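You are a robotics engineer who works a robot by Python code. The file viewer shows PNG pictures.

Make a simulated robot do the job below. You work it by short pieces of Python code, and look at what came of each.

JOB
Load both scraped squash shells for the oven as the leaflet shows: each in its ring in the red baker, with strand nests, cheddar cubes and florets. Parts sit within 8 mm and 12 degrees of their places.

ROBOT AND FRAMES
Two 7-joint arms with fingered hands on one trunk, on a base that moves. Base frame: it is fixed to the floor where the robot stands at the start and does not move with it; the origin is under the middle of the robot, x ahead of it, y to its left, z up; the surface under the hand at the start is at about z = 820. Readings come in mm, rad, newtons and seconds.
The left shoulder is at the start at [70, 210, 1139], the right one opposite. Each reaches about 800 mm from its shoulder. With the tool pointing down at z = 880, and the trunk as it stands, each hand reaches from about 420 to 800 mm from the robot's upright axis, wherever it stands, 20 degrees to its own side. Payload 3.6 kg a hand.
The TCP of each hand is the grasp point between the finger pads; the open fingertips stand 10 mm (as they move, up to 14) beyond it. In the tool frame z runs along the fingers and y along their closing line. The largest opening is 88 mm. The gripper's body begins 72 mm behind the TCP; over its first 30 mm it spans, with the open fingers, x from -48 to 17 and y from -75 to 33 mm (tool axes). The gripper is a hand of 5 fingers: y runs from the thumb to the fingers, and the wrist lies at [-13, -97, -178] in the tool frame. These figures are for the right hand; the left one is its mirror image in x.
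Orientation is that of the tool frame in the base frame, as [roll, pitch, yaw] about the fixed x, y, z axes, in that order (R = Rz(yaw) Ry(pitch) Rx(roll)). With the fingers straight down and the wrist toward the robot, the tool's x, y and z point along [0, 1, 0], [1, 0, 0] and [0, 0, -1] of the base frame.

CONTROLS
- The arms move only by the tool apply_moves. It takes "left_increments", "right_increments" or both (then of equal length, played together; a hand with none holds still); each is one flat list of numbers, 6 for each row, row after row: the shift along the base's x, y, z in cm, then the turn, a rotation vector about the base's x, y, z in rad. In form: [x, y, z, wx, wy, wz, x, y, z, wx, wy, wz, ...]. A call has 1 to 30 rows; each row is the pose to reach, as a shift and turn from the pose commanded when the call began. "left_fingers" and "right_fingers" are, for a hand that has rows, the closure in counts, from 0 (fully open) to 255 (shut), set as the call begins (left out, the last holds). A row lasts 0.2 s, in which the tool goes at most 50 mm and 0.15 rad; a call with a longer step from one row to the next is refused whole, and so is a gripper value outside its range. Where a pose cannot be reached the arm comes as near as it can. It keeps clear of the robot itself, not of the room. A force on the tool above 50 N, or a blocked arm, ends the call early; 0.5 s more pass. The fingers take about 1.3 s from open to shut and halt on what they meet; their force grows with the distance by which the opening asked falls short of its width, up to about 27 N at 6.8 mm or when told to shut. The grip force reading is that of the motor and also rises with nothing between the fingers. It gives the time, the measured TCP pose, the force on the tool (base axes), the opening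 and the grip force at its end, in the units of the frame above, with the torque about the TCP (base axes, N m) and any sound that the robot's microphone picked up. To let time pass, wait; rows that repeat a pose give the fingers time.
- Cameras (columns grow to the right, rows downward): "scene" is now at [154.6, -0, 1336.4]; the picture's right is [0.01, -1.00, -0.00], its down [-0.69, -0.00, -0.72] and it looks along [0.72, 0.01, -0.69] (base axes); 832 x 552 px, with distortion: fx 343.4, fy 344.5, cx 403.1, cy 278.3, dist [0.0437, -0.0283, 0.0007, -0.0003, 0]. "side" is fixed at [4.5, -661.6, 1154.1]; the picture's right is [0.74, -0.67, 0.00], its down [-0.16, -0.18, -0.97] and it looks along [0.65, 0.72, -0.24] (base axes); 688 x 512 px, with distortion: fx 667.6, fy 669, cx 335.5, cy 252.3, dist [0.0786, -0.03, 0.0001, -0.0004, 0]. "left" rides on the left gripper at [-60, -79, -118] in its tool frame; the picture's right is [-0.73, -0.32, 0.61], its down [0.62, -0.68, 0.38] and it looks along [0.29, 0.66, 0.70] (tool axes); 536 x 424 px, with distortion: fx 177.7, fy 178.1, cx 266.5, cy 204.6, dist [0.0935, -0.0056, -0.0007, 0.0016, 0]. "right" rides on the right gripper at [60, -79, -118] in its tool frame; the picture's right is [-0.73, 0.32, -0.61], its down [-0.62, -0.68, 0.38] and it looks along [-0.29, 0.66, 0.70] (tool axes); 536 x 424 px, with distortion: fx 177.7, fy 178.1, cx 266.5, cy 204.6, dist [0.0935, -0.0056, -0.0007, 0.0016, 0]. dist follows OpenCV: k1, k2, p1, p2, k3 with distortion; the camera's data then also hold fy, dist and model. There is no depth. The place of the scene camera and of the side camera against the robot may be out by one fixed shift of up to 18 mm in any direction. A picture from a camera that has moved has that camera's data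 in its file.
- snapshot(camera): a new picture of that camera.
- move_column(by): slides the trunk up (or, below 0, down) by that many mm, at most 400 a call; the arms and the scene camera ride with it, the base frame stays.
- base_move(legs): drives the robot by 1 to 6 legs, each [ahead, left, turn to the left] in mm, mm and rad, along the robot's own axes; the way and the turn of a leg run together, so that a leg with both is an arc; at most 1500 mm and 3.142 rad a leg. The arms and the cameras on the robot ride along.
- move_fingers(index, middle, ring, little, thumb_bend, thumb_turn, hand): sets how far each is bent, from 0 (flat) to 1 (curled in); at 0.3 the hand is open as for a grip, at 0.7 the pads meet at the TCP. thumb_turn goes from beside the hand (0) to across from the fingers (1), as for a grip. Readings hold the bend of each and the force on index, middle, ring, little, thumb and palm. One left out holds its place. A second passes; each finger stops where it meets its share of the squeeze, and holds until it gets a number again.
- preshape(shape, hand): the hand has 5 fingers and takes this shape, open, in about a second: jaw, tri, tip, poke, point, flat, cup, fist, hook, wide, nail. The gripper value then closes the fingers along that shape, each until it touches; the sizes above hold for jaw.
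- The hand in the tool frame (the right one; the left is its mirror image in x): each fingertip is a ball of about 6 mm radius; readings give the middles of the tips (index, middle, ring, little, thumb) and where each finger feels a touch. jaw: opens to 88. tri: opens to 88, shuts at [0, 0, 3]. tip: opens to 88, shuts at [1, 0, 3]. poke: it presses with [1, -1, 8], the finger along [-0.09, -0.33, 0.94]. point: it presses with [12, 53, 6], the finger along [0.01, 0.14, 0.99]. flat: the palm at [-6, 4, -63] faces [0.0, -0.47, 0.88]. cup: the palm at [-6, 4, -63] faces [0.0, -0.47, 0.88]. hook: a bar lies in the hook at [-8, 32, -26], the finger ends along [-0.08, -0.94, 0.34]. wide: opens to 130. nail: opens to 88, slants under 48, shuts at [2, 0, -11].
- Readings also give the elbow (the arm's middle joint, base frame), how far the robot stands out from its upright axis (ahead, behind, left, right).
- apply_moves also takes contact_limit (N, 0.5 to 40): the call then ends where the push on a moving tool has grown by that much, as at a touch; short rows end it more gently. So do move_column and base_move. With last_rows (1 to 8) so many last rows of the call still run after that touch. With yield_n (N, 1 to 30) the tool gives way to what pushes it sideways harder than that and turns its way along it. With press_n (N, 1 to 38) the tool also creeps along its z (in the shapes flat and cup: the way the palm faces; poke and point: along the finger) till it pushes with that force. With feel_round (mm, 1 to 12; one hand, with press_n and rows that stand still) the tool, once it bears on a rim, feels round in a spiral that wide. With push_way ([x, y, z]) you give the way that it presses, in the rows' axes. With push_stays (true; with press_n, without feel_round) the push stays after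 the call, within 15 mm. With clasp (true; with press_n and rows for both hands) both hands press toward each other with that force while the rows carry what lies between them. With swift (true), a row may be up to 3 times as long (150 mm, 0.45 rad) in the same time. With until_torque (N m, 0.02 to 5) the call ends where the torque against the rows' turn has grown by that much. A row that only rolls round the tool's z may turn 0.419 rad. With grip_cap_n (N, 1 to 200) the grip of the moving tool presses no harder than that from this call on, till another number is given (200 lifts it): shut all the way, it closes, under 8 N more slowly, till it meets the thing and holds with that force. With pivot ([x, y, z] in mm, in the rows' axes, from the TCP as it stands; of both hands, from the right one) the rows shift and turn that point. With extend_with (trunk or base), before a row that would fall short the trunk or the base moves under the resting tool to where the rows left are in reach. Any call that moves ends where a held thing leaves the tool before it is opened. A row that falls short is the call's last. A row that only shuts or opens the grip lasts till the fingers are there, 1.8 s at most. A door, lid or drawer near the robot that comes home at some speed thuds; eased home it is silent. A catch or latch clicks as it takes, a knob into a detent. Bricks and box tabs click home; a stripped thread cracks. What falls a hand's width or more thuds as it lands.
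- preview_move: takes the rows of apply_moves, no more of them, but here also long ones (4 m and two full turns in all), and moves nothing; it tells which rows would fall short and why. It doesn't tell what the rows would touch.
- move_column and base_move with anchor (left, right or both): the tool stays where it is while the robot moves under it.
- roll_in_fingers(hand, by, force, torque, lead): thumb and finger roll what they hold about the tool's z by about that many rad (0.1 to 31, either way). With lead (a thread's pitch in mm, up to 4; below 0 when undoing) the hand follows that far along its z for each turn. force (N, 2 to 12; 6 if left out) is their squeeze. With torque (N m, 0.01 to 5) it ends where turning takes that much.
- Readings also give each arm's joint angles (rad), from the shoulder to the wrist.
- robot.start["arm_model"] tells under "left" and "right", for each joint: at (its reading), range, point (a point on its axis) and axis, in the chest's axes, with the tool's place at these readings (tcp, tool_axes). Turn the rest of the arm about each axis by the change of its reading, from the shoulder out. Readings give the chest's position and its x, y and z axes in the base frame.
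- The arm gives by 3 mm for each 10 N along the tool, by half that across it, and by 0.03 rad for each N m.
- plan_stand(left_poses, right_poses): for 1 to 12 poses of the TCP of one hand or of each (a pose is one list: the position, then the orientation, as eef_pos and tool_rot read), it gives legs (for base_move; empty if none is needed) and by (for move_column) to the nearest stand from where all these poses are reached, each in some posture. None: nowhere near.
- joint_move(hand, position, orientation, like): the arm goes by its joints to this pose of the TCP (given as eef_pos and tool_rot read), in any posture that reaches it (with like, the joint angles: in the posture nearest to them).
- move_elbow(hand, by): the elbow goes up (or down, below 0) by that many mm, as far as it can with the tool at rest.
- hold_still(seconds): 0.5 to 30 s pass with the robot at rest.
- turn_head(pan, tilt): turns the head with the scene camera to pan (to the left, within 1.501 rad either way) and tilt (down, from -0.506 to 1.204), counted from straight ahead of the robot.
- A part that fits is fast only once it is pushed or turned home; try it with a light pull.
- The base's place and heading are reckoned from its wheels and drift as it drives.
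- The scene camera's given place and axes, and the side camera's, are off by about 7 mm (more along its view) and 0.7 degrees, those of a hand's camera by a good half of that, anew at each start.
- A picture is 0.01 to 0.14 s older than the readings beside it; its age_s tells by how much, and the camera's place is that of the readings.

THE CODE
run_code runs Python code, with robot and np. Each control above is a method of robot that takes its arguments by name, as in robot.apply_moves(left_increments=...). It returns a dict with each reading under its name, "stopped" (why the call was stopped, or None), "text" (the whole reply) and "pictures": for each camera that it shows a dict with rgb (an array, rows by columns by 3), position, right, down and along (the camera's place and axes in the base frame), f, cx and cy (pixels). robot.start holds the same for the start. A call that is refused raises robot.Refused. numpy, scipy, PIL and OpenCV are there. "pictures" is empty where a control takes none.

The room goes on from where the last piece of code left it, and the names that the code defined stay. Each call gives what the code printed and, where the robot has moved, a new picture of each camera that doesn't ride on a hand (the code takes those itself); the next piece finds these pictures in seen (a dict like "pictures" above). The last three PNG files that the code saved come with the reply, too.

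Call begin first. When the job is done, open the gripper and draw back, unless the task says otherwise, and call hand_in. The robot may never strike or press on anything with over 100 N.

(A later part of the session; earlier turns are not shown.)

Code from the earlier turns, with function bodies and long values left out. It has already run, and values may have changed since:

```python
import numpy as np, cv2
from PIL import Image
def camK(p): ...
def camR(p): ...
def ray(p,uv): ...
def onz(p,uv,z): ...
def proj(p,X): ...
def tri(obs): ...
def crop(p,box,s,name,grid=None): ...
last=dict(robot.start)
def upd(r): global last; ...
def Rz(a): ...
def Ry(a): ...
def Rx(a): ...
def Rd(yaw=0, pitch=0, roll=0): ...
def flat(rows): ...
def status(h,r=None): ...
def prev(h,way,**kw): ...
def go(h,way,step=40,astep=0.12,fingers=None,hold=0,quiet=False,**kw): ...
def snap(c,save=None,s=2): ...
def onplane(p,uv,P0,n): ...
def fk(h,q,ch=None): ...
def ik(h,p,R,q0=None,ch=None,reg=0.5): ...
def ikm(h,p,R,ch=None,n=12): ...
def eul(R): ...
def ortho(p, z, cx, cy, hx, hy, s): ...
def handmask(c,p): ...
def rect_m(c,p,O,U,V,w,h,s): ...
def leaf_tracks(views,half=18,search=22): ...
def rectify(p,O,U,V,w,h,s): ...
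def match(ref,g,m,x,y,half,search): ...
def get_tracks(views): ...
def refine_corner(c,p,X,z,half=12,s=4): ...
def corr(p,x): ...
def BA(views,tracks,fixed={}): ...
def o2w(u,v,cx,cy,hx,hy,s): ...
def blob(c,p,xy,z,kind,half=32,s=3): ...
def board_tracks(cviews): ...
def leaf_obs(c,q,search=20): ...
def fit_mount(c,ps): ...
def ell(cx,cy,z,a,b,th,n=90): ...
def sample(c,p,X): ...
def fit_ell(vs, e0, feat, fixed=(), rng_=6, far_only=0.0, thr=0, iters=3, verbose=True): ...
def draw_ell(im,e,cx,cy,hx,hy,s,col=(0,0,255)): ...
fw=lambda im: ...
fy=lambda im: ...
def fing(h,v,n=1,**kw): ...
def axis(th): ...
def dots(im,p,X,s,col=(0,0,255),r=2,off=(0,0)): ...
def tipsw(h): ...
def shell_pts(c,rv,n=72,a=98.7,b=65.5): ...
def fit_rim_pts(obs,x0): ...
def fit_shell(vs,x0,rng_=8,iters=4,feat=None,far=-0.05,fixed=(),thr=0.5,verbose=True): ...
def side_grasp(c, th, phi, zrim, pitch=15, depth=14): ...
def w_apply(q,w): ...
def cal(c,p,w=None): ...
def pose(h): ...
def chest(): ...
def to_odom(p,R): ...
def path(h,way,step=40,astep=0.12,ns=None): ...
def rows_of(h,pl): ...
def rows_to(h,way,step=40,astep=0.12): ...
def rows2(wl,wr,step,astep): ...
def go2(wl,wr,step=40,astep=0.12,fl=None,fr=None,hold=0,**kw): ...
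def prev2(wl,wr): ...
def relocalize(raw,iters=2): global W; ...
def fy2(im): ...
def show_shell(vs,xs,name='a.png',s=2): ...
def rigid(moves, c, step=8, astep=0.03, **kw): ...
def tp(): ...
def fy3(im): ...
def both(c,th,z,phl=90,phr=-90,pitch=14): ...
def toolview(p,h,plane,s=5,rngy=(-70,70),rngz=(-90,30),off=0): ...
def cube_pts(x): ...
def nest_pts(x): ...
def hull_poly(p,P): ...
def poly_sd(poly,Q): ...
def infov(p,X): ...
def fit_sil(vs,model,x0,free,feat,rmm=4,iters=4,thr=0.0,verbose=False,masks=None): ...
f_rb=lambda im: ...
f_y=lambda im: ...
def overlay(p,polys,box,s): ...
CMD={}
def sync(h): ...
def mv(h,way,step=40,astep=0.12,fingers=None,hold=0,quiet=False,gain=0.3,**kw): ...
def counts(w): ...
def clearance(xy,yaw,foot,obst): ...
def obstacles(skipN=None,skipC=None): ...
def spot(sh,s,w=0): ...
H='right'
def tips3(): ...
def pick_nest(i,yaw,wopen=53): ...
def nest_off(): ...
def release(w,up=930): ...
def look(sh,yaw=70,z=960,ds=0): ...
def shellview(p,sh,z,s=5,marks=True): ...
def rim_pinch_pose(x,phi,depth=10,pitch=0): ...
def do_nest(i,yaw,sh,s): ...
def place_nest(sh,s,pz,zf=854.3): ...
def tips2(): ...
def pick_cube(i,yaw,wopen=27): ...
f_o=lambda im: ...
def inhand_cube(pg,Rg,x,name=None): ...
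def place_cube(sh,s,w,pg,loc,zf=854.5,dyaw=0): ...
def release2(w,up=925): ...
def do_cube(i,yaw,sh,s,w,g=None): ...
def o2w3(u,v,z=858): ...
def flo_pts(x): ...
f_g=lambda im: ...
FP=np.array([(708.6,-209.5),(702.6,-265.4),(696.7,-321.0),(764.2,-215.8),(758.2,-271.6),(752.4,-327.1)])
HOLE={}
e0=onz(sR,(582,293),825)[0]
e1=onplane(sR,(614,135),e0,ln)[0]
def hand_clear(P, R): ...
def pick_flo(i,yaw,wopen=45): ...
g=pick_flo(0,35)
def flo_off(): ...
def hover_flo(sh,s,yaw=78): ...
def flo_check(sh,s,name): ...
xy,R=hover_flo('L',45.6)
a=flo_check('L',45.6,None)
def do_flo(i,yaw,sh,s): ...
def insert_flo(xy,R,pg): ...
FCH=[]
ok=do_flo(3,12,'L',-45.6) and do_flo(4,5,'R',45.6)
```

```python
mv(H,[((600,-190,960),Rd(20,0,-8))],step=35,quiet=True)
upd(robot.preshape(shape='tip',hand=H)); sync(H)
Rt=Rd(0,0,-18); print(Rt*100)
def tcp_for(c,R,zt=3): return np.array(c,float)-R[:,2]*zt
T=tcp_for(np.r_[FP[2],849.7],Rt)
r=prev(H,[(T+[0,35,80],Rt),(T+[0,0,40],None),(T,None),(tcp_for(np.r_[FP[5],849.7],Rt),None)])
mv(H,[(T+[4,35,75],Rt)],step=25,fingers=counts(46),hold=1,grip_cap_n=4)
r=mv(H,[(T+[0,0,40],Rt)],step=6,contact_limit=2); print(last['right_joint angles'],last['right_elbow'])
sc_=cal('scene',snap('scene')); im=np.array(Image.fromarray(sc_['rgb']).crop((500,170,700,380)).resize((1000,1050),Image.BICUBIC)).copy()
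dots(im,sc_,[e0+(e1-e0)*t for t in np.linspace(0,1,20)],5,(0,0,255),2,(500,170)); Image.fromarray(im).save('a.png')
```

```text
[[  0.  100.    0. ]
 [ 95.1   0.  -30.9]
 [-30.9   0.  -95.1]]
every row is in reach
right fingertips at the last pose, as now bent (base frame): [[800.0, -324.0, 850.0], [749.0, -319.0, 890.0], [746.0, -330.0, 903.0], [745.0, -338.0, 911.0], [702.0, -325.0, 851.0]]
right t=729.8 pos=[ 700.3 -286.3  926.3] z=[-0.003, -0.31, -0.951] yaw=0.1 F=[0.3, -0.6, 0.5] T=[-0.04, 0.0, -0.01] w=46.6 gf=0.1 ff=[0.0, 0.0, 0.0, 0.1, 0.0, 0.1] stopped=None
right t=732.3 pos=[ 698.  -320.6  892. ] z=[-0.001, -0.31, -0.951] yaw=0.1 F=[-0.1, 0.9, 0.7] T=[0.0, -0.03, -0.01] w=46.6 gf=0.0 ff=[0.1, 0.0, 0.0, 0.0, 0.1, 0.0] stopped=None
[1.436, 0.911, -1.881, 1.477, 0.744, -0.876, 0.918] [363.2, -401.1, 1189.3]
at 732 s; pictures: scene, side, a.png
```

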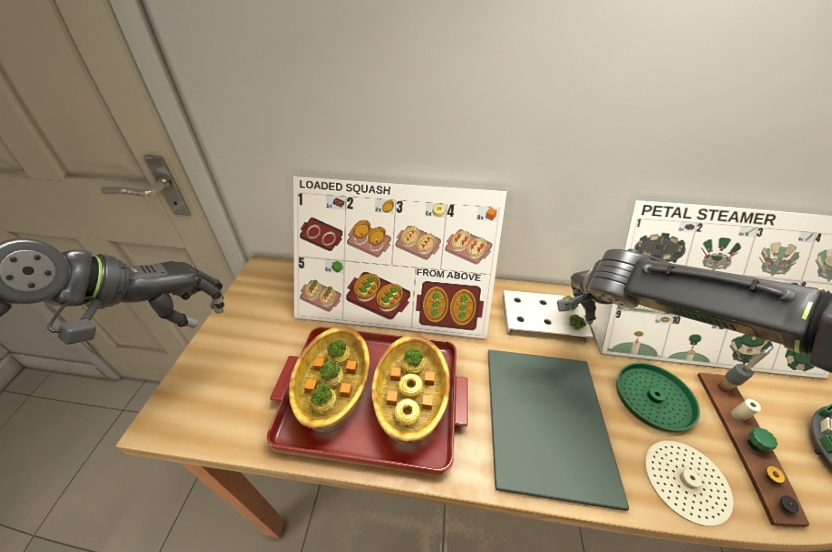

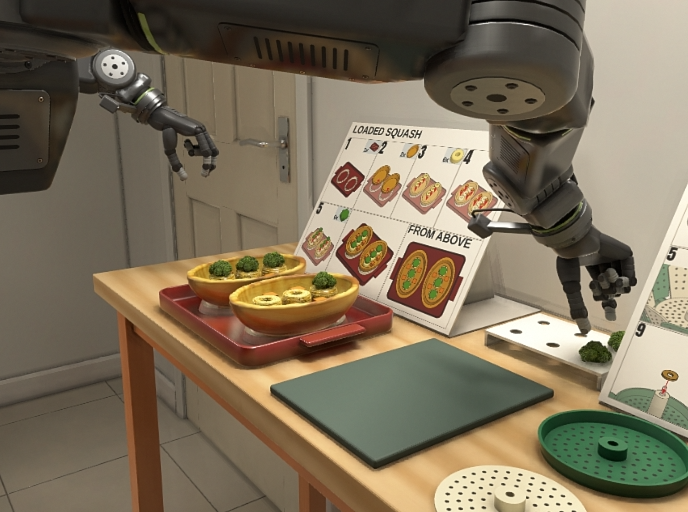

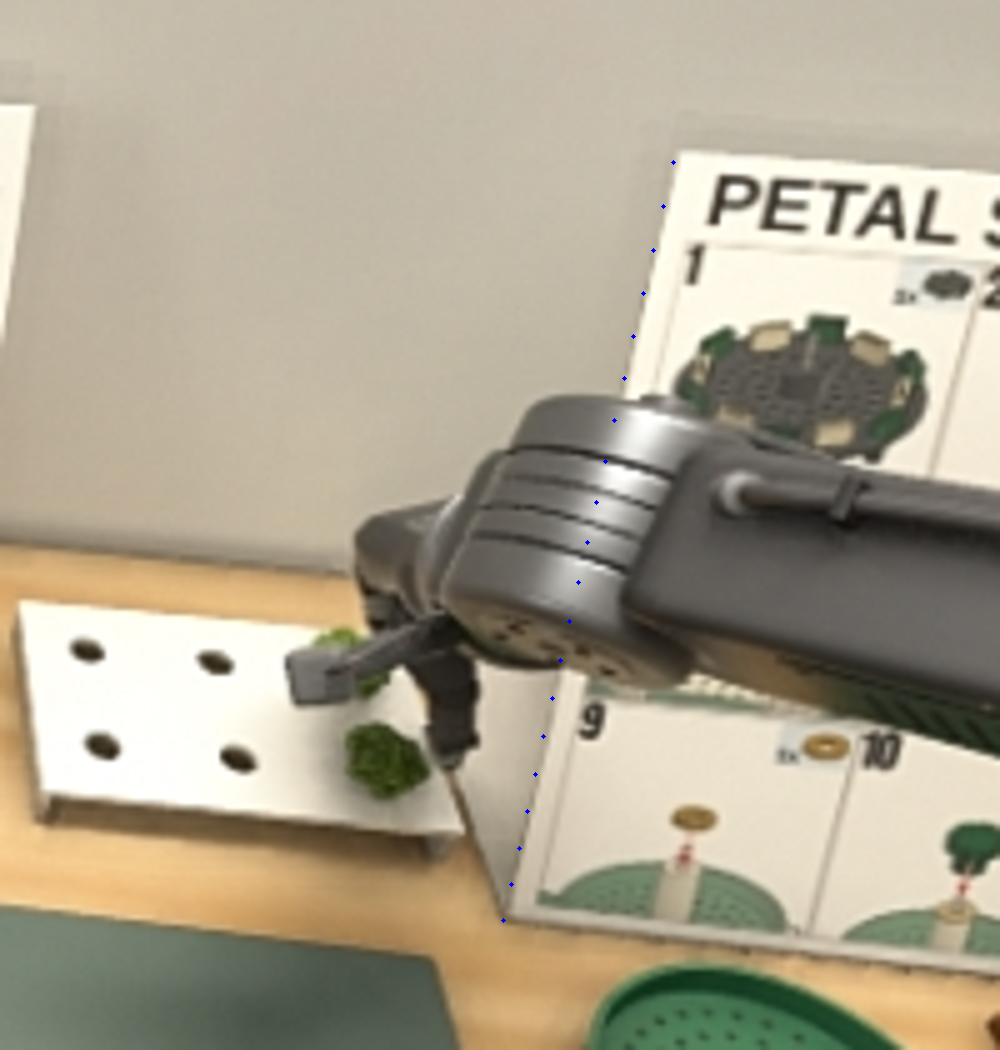

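```python
def pick_flo_lean(i,Rt,wopen=43,hover=True):
    T=tcp_for(np.r_[FP[i],849.7],Rt)
    if hover:
        mv(H,[((610,-190,950),Rd(20,0,-18),35),(T+[4,35,75],Rt,25)],fingers=counts(wopen),hold=1,grip_cap_n=4,quiet=True)
        r=mv(H,[(T+[0,0,35],Rt)],step=6,contact_limit=2)
        if r['stopped']: return False
    r=mv(H,[(T+[0,0,5],Rt)],step=4,contact_limit=2.0,fingers=counts(wopen),quiet=True)
    if r['stopped']: status(H); return False
    r=mv(H,[(T,Rt)],step=2,contact_limit=2.0); print('   ',tips2(),'err',pose(H)[0]-T)
    e=pose(H)[0]-T
    if not r['stopped'] and np.abs(e).max()>1.2:
        p,R_=CMD[H]; mv(H,[(p-0.7*e,R_)],gain=0); print('   err',pose(H)[0]-T)
    mv(H,[(None,None)],fingers=255,hold=2,grip_cap_n=4); print('   ',tips2(),last.get('right_touch'))
    pg,Rg=pose(H); p=CMD[H][0]
    mv(H,[(p+[0,0,26],Rt,3),(p+[0,8,45],Rt,8),(p+[0,45,85],Rt,12)],hold=1); print('   ',tips2())
    return pg,Rg
g=pick_flo_lean(2,Rt,hover=False)
G=cal('right',snap('right')); Gs=cal('side',snap('side')); p,R=pose(H)
u,v=proj(Gs,p)[0].astype(int); crop(Gs,(u-50,v-50,u+50,v+45),8,'b.png',10); crop(G,(200,180,320,300),6,'a.png',10)
```

```text
right t=735.6 pos=[ 696.9 -320.1  852.7] z=[-0.0, -0.31, -0.951] yaw=0.2 F=[0.0, 0.3, 1.1] T=[0.04, -0.02, 0.02] w=43.2 gf=0.0 ff=[0.8, 0.0, 0.1, 0.1, 0.0, 0.0] stopped=None
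    [[0.2, 27.9, 3.5], [0.1, -27.6, 2.9]] err [0.2 0.  0.1]
right t=737.1 pos=[ 696.9 -320.5  852.8] z=[-0.001, -0.31, -0.951] yaw=0.1 F=[1.1, 0.4, 0.7] T=[0.01, 0.0, 0.03] w=31.7 gf=3.6 ff=[4.3, 0.0, 0.0, 0.0, 3.5, 0.0] stopped=None
    [[0.0, 22.5, 2.5], [0.0, -22.7, 3.3]] [[0.1, 18.4, 4.6], None, None, None, [0.7, -17.9, 2.9]]
right t=741.0 pos=[ 697.  -275.1  938.1] z=[-0.001, -0.31, -0.951] yaw=0.1 F=[-0.4, 0.3, 0.4] T=[-0.01, 0.0, -0.01] w=32.2 gf=3.4 ff=[2.9, 0.0, 0.0, 0.1, 2.9, 0.0] stopped=None
    [[0.0, 22.5, 2.5], [-0.2, -22.5, 2.0]]
at 741 s; pictures: scene, side, b.png, a.png
```

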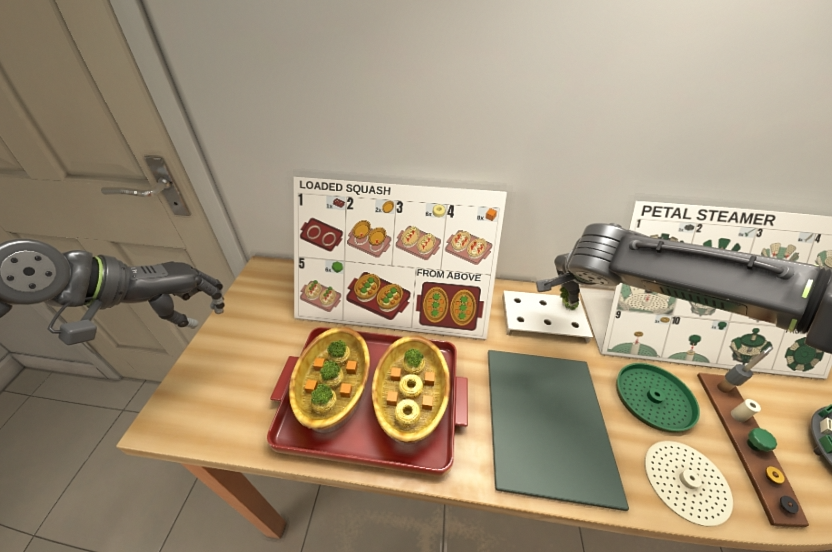

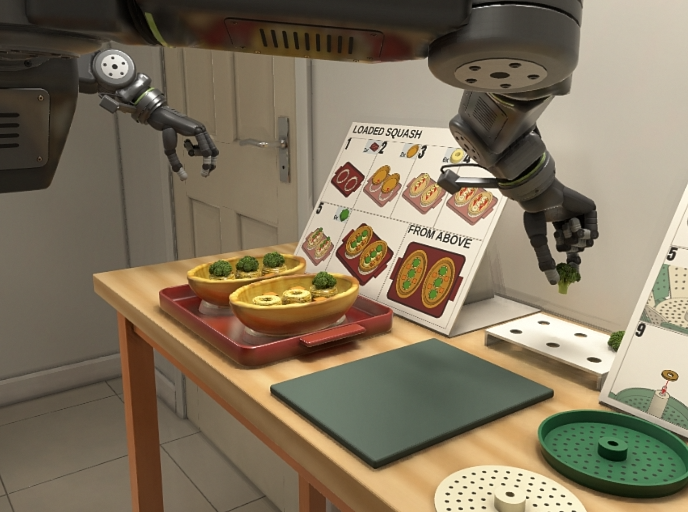

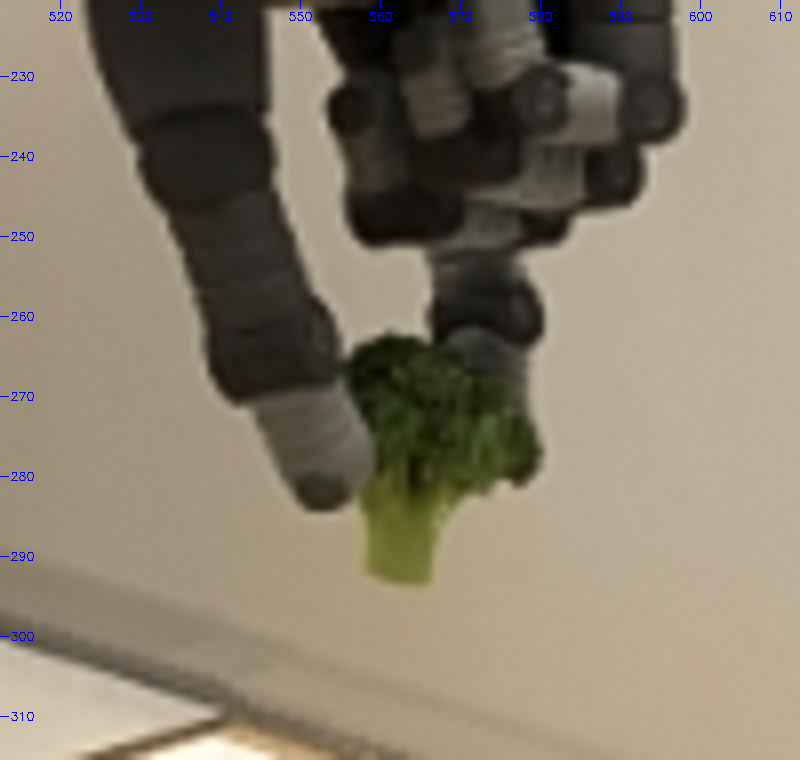

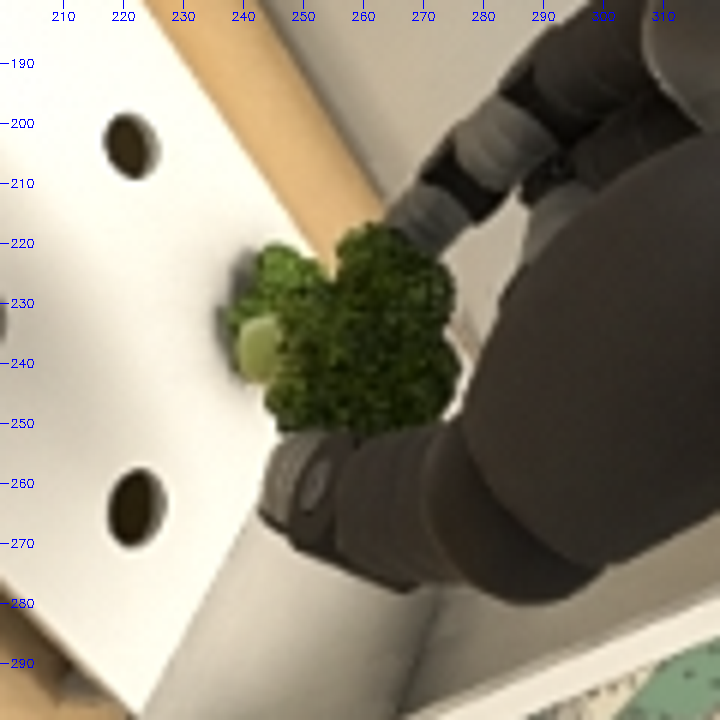

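```python
X,e=tri([(Gs,(562.3,292)),(G,(242.6,238))]); p,R=pose(H); print('tip rel TCP (world)',X-p,e,'crown axis expected',(R@[0,0,3]))
def hover_lean(sh,s,off0,yaw=78):
    R=Rd(yaw,0,-18); off=Rz(yaw)@off0; xy=HOLE[sh,s]-off[:2]
    way=[((610,-190,945),Rd(30,0,-18),30),((xy[0],xy[1],945),R,30),((xy[0],xy[1],906),R,10)]
    r=robot.preview_move(right_increments=flat(rows_to(H,[(w[0],w[1]) for w in way]+[((xy[0],xy[1],885),R)],100,0.3))); print(r['text'][:200])
    if 'short' in r['text']: return None,None
    mv(H,way,hold=2); print('err',pose(H)[0][:2]-xy,tips2(),last['right_joint angles'])
    return xy,R
def flo_check2(sh,s,off,name):
    p,R=pose(H); tip=p+off; ims=[]
    for c,half in(('side',32),('scene',22),('right',32)):
        q=cal(c,snap(c)); u,v=proj(q,tip)[0].astype(int); box=(u-half,v-half,u+half,v+half); sc=480/(2*half)
        im=np.array(Image.fromarray(q['rgb']).crop(box).resize((480,480),Image.BICUBIC)).copy()
        dots(im,q,ell(*HOLE[sh,s],875,7.5,7.5,0,24)[0],sc,(255,0,0),1,box[:2]); dots(im,q,ell(*tip,5,5,0,16)[0],sc,(0,0,255),1,box[:2]); ims.append(im)
    Image.fromarray(np.hstack(ims)).save(name)
off0=np.array([0,-0.9,-25.])*0.5+(X-p)*0.5; print(off0)
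if np.linalg.norm((X-p)[:2])<5:
    xy,R=hover_lean('R',0,off0)
    if xy is not None: flo_check2('R',0,Rz(78)@off0,'a.png')
```

```text
tip rel TCP (world) [ -0.4  -0.7 -25.5] [0.06393800754233489, 0.06393800754247715] crown axis expected [-0.  -0.9 -2.9]
[ -0.2  -0.8 -25.3]
every row is in reach
right fingertips at the last pose, as now bent (base frame): [[537.0, 49.0, 882.0], [524.0, 26.0, 929.0], [534.0, 22.0, 939.0], [542.0, 19.0, 947.0], [527.0, 6.0, 882.0]]
right t=745.7 pos=[534.4  26.7 905. ] z=[0.299, -0.064, -0.952] yaw=77.9 F=[0.5, 0.3, -0.1] T=[-0.01, -0.02, -0.01] w=28.8 gf=3.2 ff=[2.6, 0.0, 0.1, 0.0, 2.7, 0.0] stopped=None
err [0.8 0.4] [[0.0, 21.8, 4.2], [1.3, -21.8, 3.1]] [1.482, 0.602, -1.96, 2.03, 0.731, -0.656, 0.386]
at 746 s; pictures: scene, side, a.png
```

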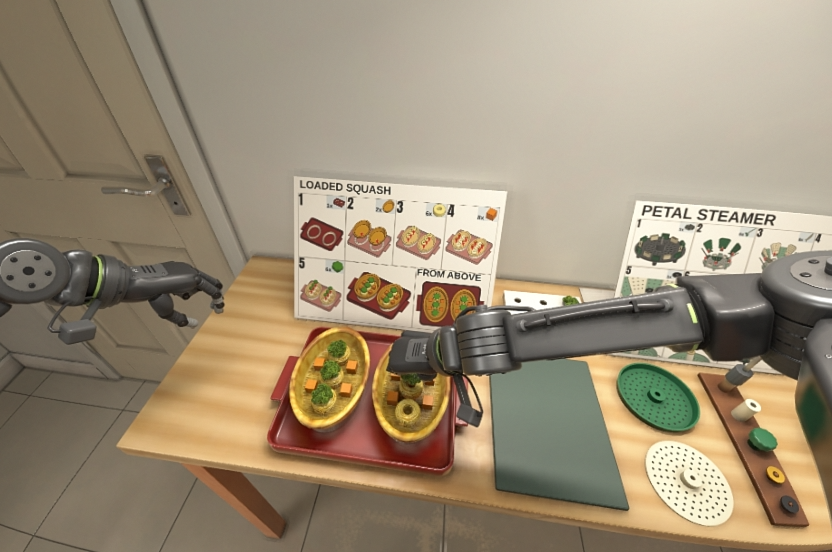

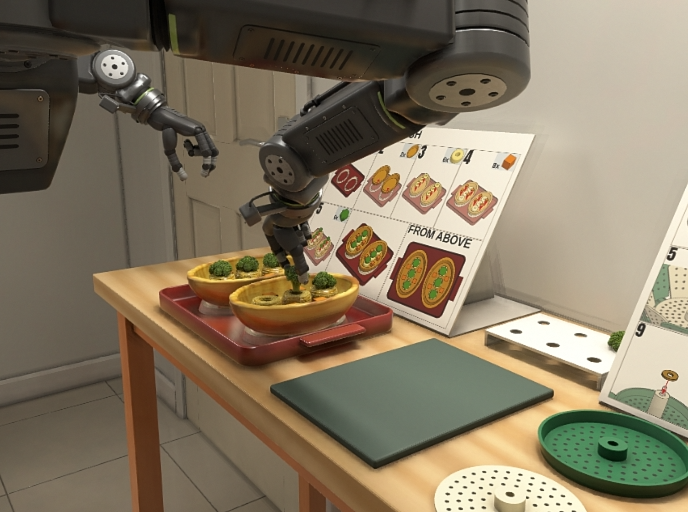

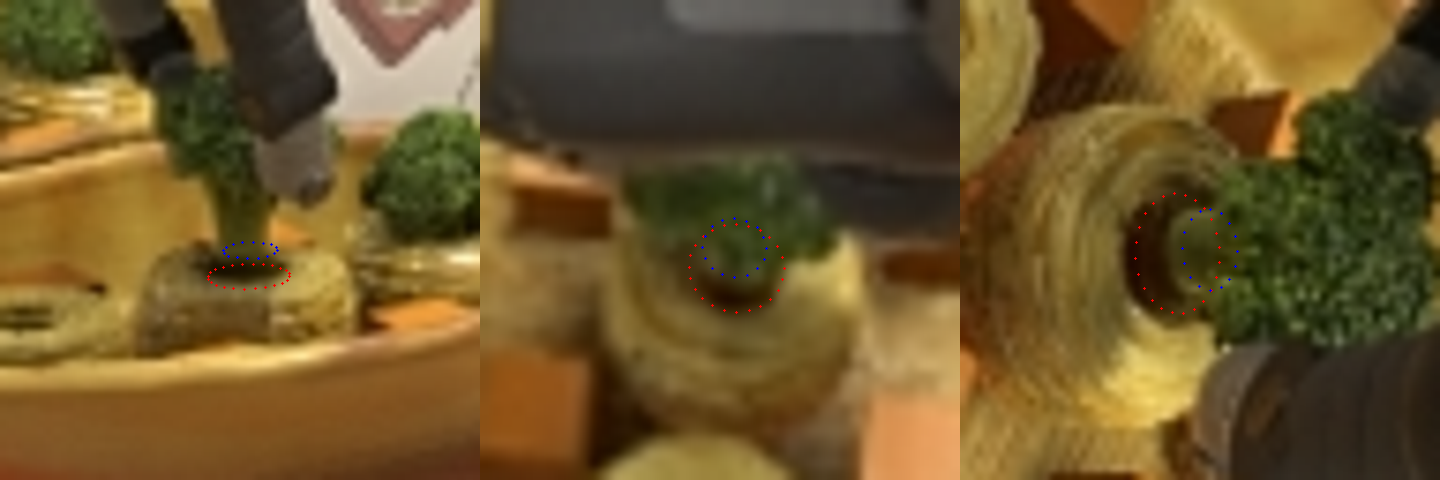

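```python
ok=insert_flo(xy,R,g[0])
if ok:
    release2(42,945)
    crop(snap('side'),(170,220,380,350),5,'c.png')
    g=pick_flo_lean(5,Rt)
    if g:
        G=cal('right',snap('right')); Gs=cal('side',snap('side')); p,R=pose(H); tip=p+off0
        u,v=proj(Gs,p)[0].astype(int); box=(u-40,v-35,u+40,v+45)
        im=np.array(Image.fromarray(Gs['rgb']).crop(box).resize((640,640),Image.BICUBIC)).copy(); dots(im,Gs,ell(*tip,5,5,0,16)[0],8,(0,0,255),1,box[:2])
        box=(215,195,295,275); im2=np.array(Image.fromarray(G['rgb']).crop(box).resize((640,640),Image.BICUBIC)).copy(); dots(im2,G,ell(*tip,5,5,0,16)[0],8,(0,0,255),1,box[:2])
        Image.fromarray(np.hstack([im,im2])).save('a.png')
```

```text
right t=749.1 pos=[533.3  26.  888.3] z=[0.299, -0.064, -0.952] yaw=77.9 F=[-0.8, 0.6, 0.2] T=[0.01, 0.0, -0.04] w=29.4 gf=3.4 ff=[3.0, 0.0, 0.0, 0.0, 2.8, 0.0] stopped=stopped in row 15 (right hand): the force on the tool changed by as much as was asked; the commanded pose now lies on the row's line, as far along as the tool got
    [[0.0, 21.8, 4.2], [-7.0, -3.1, -44.9], [0.8, -22.2, 3.1]] z rel 2.2 xy err [-0.3 -0.3]
right t=750.8 pos=[533.3  26.  888.3] z=[0.3, -0.064, -0.952] yaw=77.9 F=[-0.5, 0.3, 0.2] T=[0.01, 0.02, 0.02] w=42.4 gf=0.1 ff=[0.0, 0.0, 0.0, 0.0, 0.0, 0.0] stopped=None
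    [[-0.1, 26.8, 3.8], [-0.3, -28.2, 2.7]]
right t=759.1 pos=[ 752.7 -326.2  887.4] z=[0.003, -0.306, -0.952] yaw=0.0 F=[0.7, -0.9, 1.3] T=[0.0, 0.02, 0.0] w=43.4 gf=0.0 ff=[0.0, 0.1, 0.1, 0.1, 0.0, 0.0] stopped=None
right t=762.5 pos=[ 752.6 -326.6  852.4] z=[0.002, -0.315, -0.949] yaw=0.0 F=[0.2, -0.4, 1.2] T=[-0.02, 0.01, 0.0] w=43.4 gf=0.0 ff=[0.1, 0.0, 0.0, 0.0, 0.4, 0.0] stopped=None
    [[-0.2, 27.8, 3.9], [-0.5, -28.8, 3.2]] err [ 0.2 -0.5 -0.2]
right t=764.0 pos=[ 752.7 -326.4  852.6] z=[0.002, -0.316, -0.949] yaw=0.1 F=[-0.5, 0.4, 0.4] T=[0.02, 0.0, -0.02] w=31.8 gf=3.2 ff=[3.4, 0.0, 0.1, 0.0, 3.5, 0.0] stopped=None
    [[-0.2, 23.7, 2.8], [0.1, -21.2, 3.0]] [[1.1, 18.7, 3.3], None, None, None, [-0.6, -17.0, 4.3]]
right t=767.9 pos=[ 751.6 -281.3  936.4] z=[0.003, -0.309, -0.951] yaw=0.0 F=[0.0, -0.3, 0.4] T=[0.0, 0.02, 0.02] w=31.4 gf=3.7 ff=[3.2, 0.0, 0.0, 0.0, 3.2, 0.1] stopped=None
    [[-0.2, 23.7, 2.8], [0.1, -21.2, 3.0]]
at 768 s; pictures: scene, side, c.png, a.png
```

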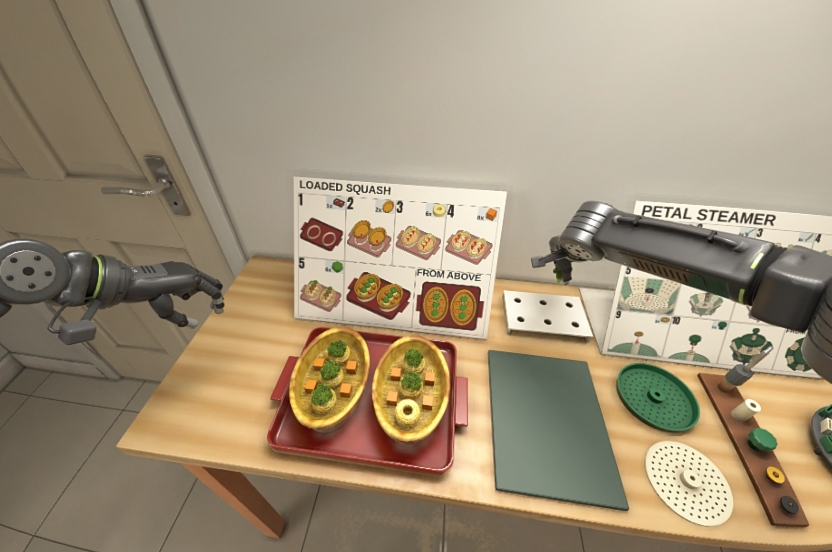

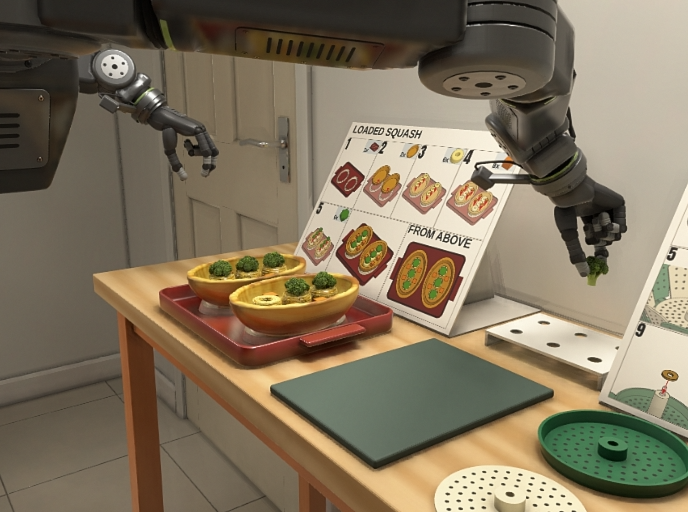

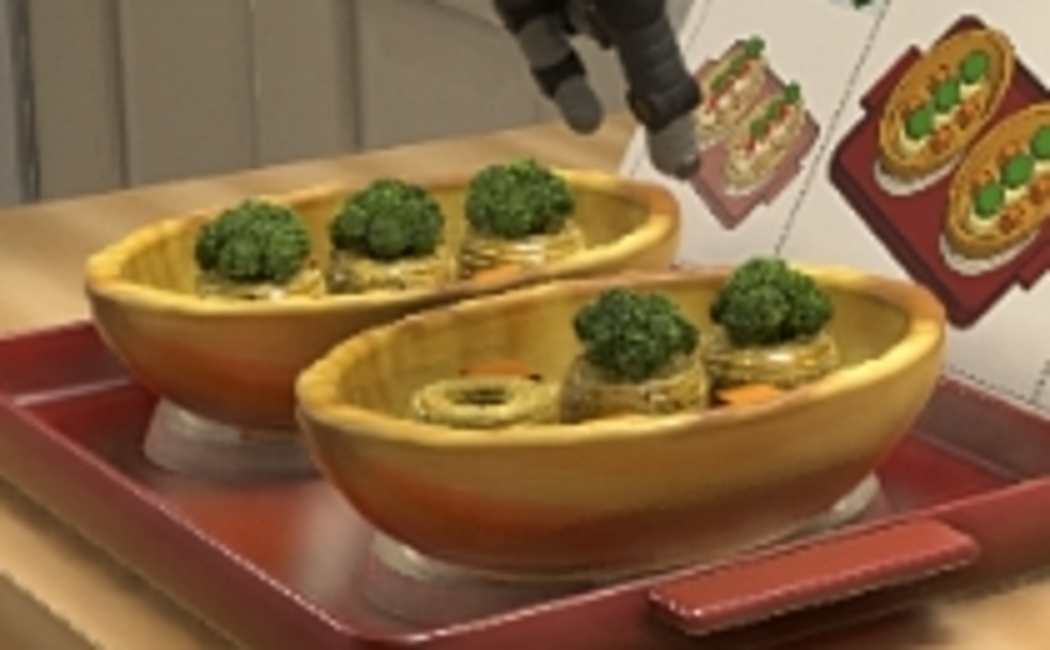

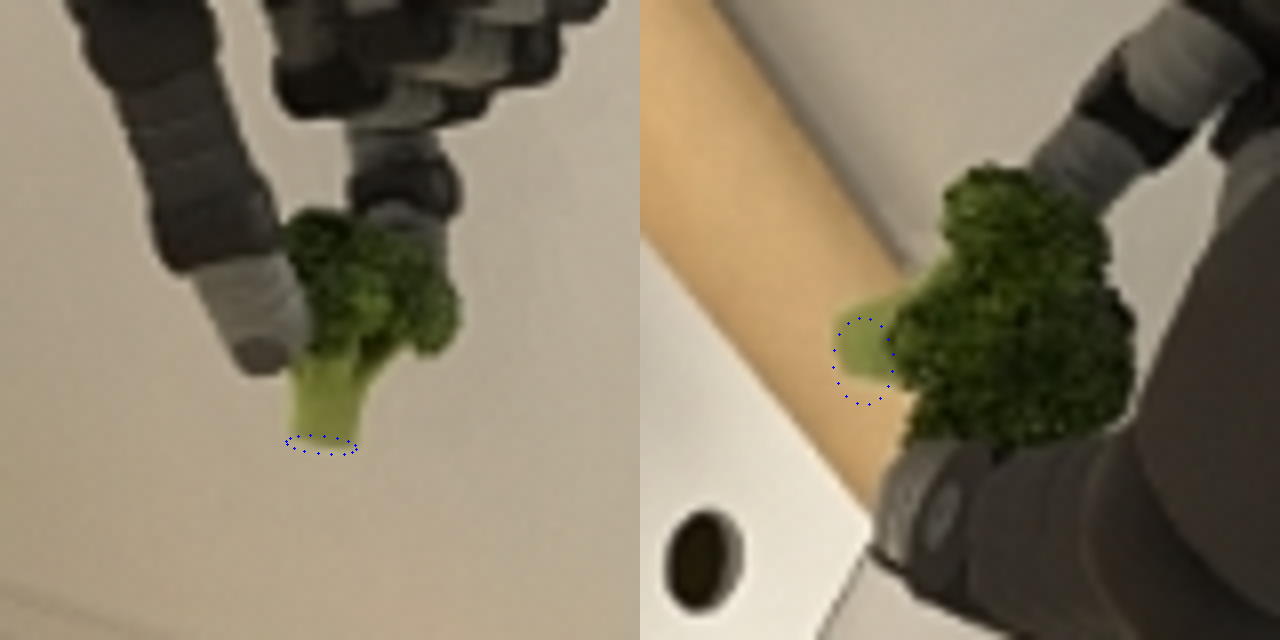

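```python
u,v=proj(Gs,p)[0].astype(int)
X,e=tri([(Gs,(u-40+326/8-.5,v-35+441/8-.5)),(G,(215+(862-640)/8-.5,195+339/8-.5))]); off1=X-p; print(off1,e)
xy,R=hover_lean('R',-45.6,off1)
if xy is not None: flo_check2('R',-45.6,Rz(78)@off1,'a.png')
```

```text
[  2.4   0.1 -25.7] [0.4730552902602872, 0.4730552902601054]
every row is in reach
right fingertips at the last pose, as now bent (base frame): [[491.0, 54.0, 883.0], [478.0, 31.0, 931.0], [489.0, 27.0, 941.0], [496.0, 24.0, 949.0], [482.0, 11.0, 883.0]]
right t=772.3 pos=[486.8  29.4 905.6] z=[0.301, -0.069, -0.951] yaw=77.8 F=[0.3, -0.4, 0.6] T=[-0.01, 0.0, 0.02] w=31.7 gf=4.3 ff=[3.0, 0.1, 0.0, 0.0, 3.1, 0.0] stopped=None
err [ 0.1 -0.5] [[-0.2, 23.7, 2.8], [0.1, -21.2, 3.0]] [1.415, 0.627, -1.929, 2.187, 0.595, -0.798, 0.496]
at 772 s; pictures: scene, side, a.png
```

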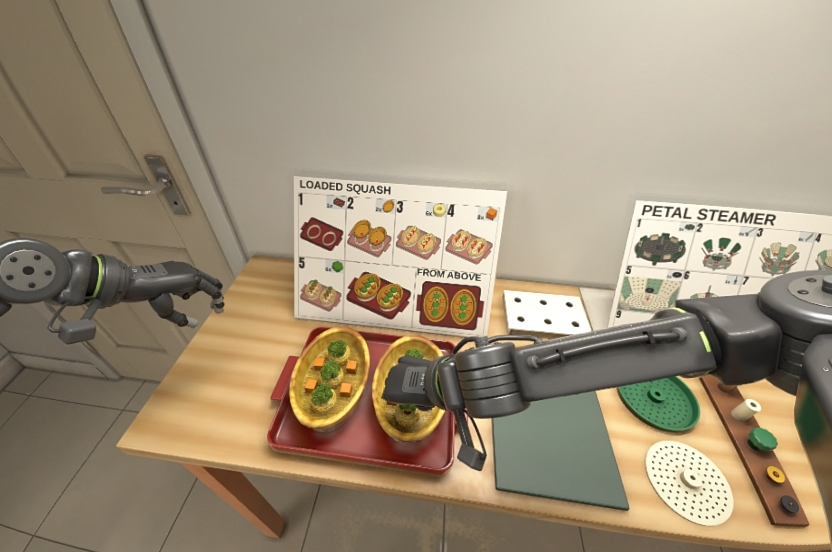

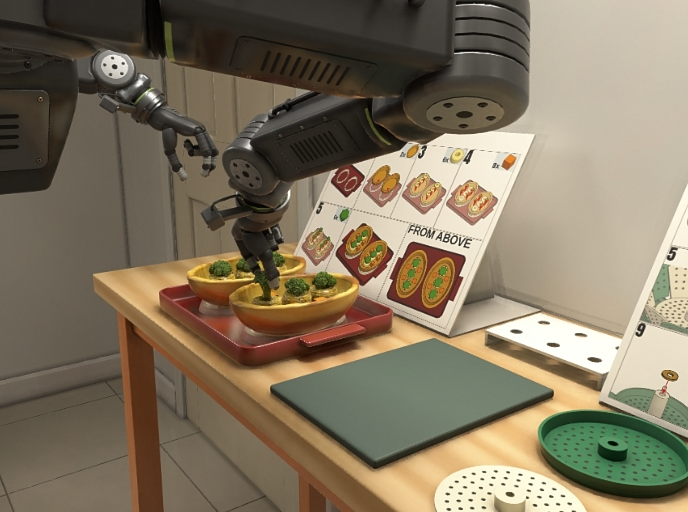

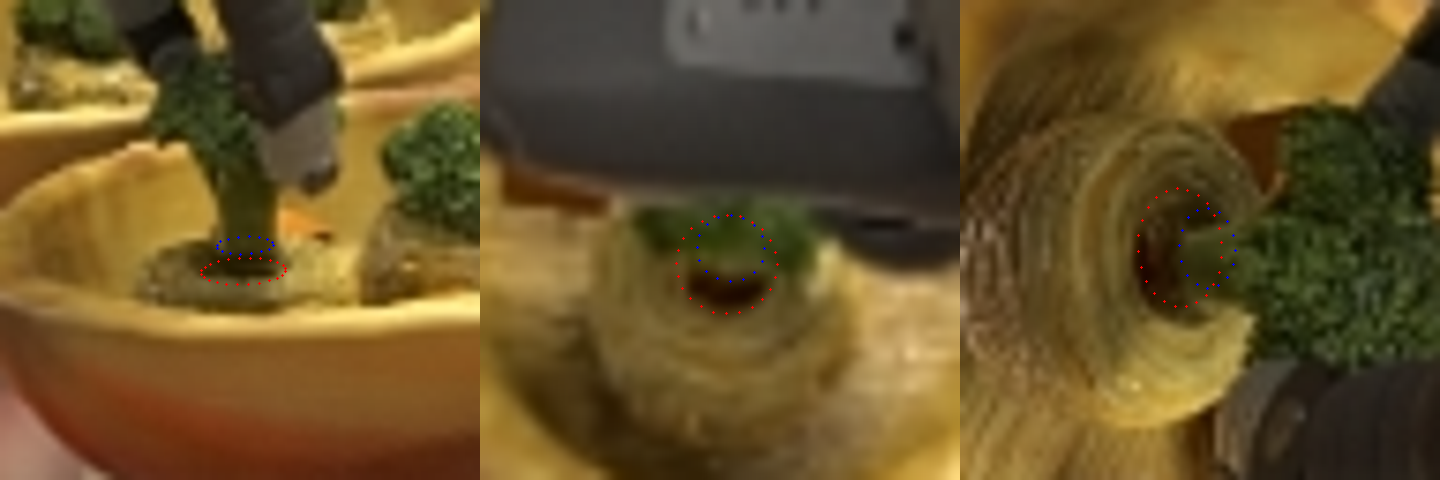

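```python
ok=insert_flo(xy,R,g[0])
if ok:
    release2(42,950)
    EV={}
    for sh in 'RL': EV[sh]=[('right',look(sh,yaw,985,ds)) for yaw,ds in[(65,-15),(75,20),(35,-15)]]
    mv(H,[((560,-150,1020),Rd(45,10))],step=35,hold=1)
    Image.fromarray(np.hstack([shellview(EV['L'][0][1],'L',870.5,4),shellview(EV['R'][0][1],'R',870.5,4)])).save('a.png')
    Image.fromarray(np.hstack([shellview(EV['L'][0][1],'L',885,4),shellview(EV['R'][0][1],'R',885,4)])).save('b.png')
    crop(snap('side'),(170,220,380,350),6,'c.png')
```

```text
right t=775.8 pos=[486.   28.5 886.8] z=[0.301, -0.069, -0.951] yaw=77.7 F=[-0.1, 0.6, 1.2] T=[0.01, -0.01, 0.01] w=31.7 gf=4.7 ff=[3.4, 0.1, 0.1, 0.1, 3.1, 0.0] stopped=stopped in row 15 (right hand): the force on the tool changed by as much as was asked; the commanded pose now lies on the row's line, as far along as the tool got
    [[-0.2, 23.7, 2.8], [-6.4, -1.6, -45.3], [0.1, -21.2, 3.0]] z rel 0.9 xy err [-0.7 -1.4]
right t=777.6 pos=[486.   28.4 886.8] z=[0.301, -0.069, -0.951] yaw=77.8 F=[-0.9, 1.2, 0.2] T=[0.01, 0.01, -0.02] w=42.2 gf=0.1 ff=[0.1, 0.0, 0.1, 0.1, 0.0, 0.0] stopped=None
    [[0.8, 27.6, 2.4], [-0.1, -28.2, 2.8]]
right t=791.3 pos=[ 561.2 -151.3 1019.3] z=[0.127, 0.124, -0.984] yaw=45.1 F=[0.4, 0.4, -0.4] T=[0.01, 0.03, -0.01] w=42.4 gf=0.0 ff=[0.1, 0.1, 0.1, 0.0, 0.0, 0.0] stopped=None
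at 791 s; pictures: scene, side, a.png, b.png, c.png
```

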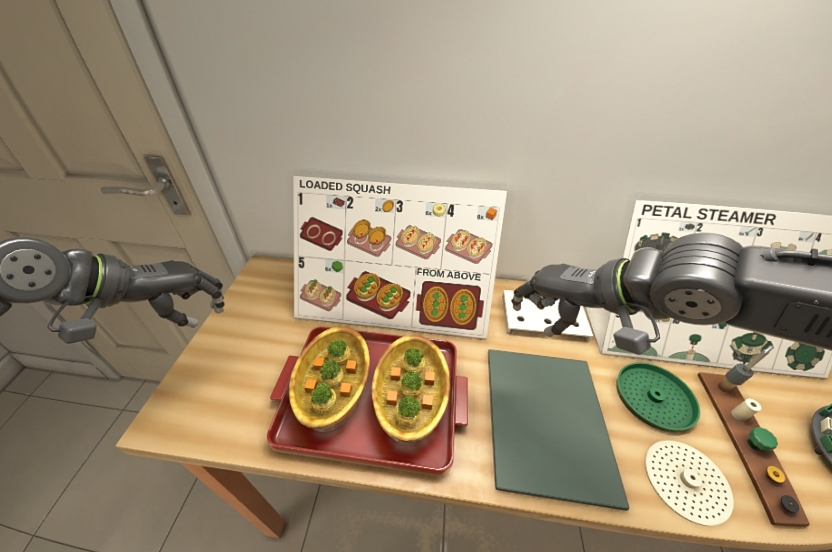

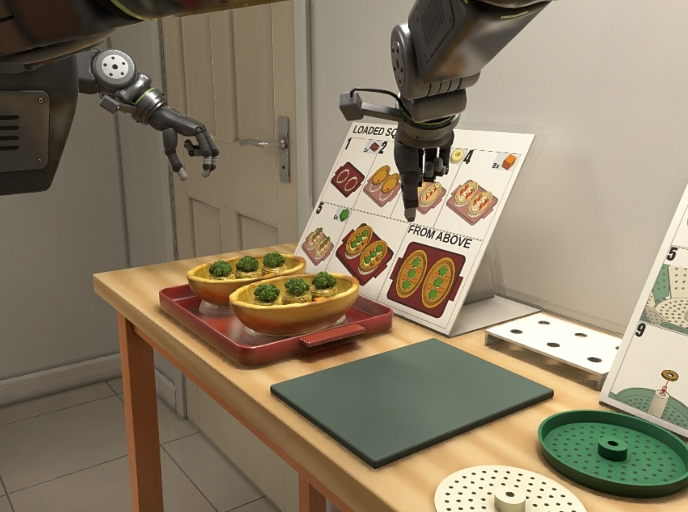

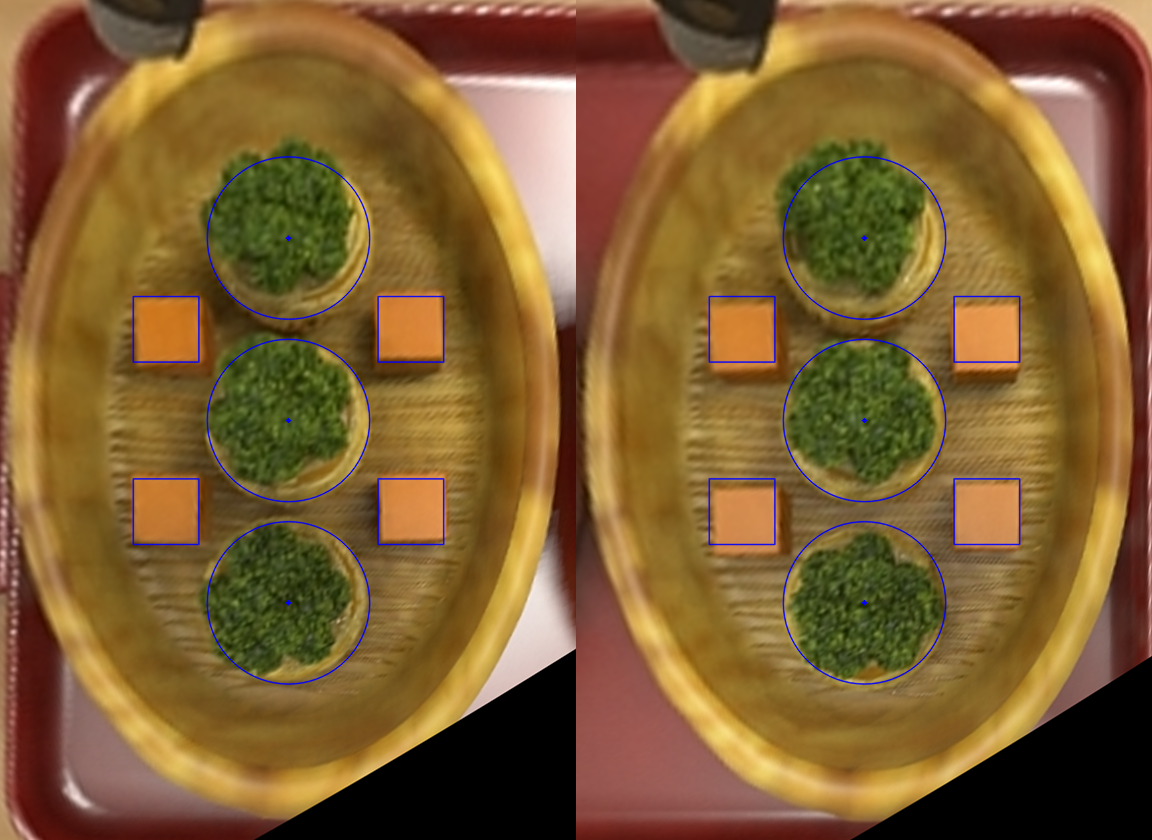

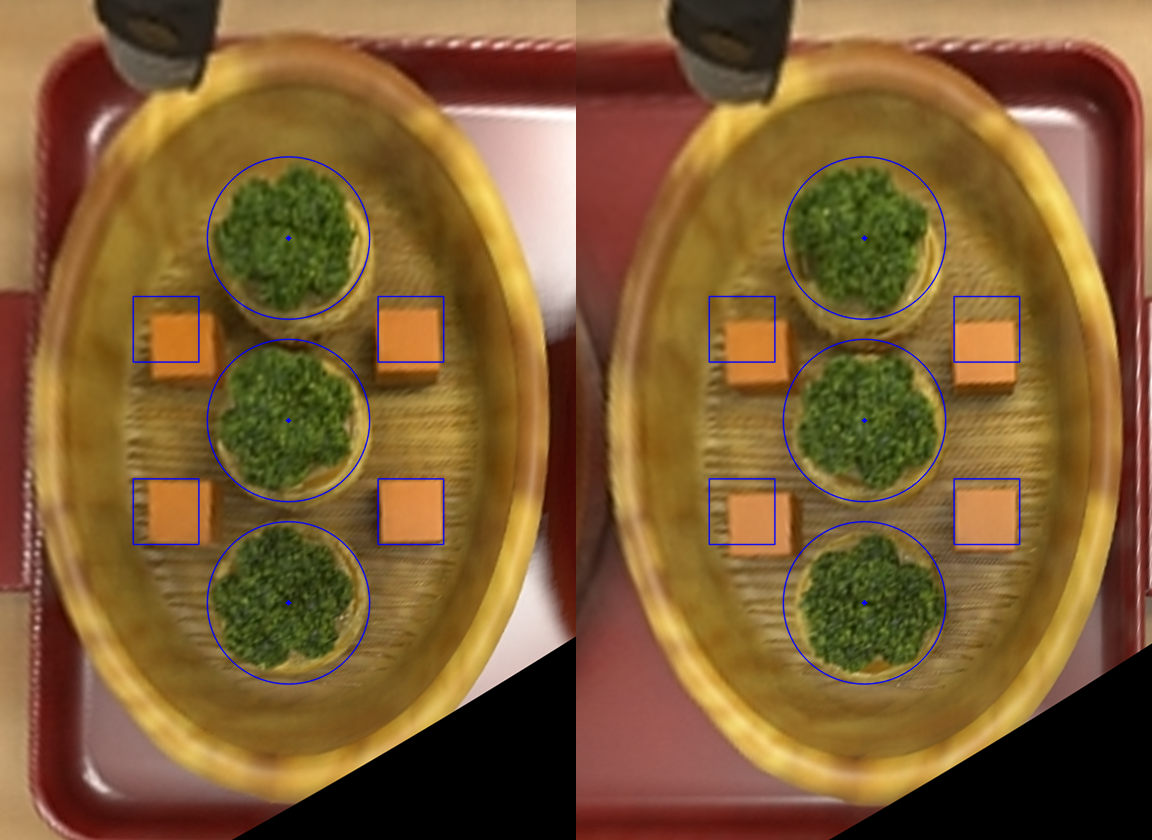

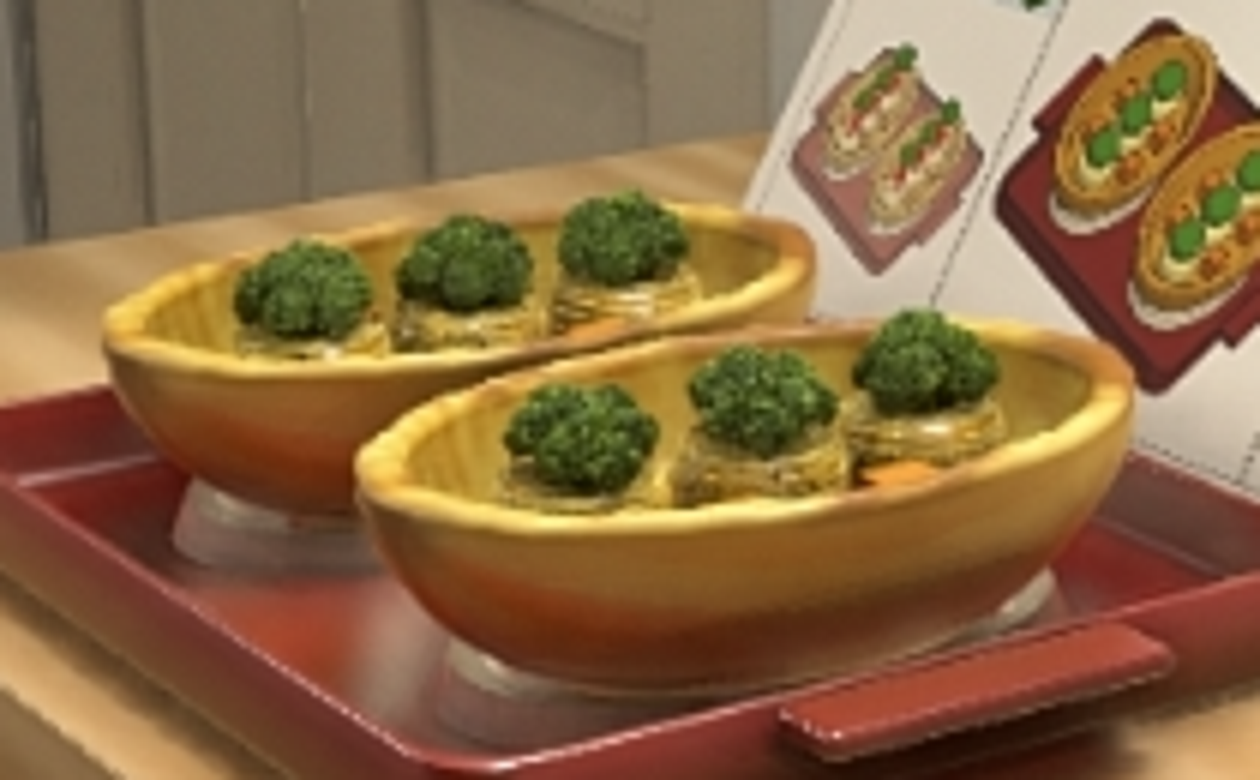

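```python
import inspect
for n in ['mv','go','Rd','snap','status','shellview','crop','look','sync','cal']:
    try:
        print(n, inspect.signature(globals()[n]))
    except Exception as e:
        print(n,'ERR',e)
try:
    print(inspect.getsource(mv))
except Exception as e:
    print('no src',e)
try:
    status()
except Exception as e:
    print('status err',e)
```

```text
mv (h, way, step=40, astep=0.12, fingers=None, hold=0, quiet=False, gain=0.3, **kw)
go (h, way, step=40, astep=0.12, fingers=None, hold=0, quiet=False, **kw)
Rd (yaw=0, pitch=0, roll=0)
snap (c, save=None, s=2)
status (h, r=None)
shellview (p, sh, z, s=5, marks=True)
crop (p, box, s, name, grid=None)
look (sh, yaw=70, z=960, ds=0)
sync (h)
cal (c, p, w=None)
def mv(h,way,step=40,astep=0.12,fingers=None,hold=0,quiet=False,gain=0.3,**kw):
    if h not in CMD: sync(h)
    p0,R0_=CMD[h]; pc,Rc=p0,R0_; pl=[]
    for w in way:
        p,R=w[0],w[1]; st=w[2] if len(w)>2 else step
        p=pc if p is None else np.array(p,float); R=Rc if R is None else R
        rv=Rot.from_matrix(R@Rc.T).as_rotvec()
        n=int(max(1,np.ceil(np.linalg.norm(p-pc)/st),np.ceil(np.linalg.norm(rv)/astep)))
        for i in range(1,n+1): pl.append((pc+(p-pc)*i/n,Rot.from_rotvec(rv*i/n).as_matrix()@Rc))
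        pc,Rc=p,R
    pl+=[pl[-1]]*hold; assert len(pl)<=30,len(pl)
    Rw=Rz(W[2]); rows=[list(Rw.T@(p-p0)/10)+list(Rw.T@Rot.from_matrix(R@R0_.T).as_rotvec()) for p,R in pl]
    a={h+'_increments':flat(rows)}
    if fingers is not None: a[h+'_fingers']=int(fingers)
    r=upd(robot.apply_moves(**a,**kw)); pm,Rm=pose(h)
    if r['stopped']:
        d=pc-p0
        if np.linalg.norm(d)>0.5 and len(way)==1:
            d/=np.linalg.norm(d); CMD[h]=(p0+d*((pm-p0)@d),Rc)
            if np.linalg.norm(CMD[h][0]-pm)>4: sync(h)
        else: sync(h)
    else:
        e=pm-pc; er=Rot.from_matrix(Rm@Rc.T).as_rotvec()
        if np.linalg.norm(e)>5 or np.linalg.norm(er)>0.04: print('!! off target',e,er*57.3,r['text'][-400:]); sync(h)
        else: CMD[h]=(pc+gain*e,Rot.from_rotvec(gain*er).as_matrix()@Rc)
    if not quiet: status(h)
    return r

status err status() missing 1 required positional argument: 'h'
at 791 s; pictures: none, as the robot has not moved
```

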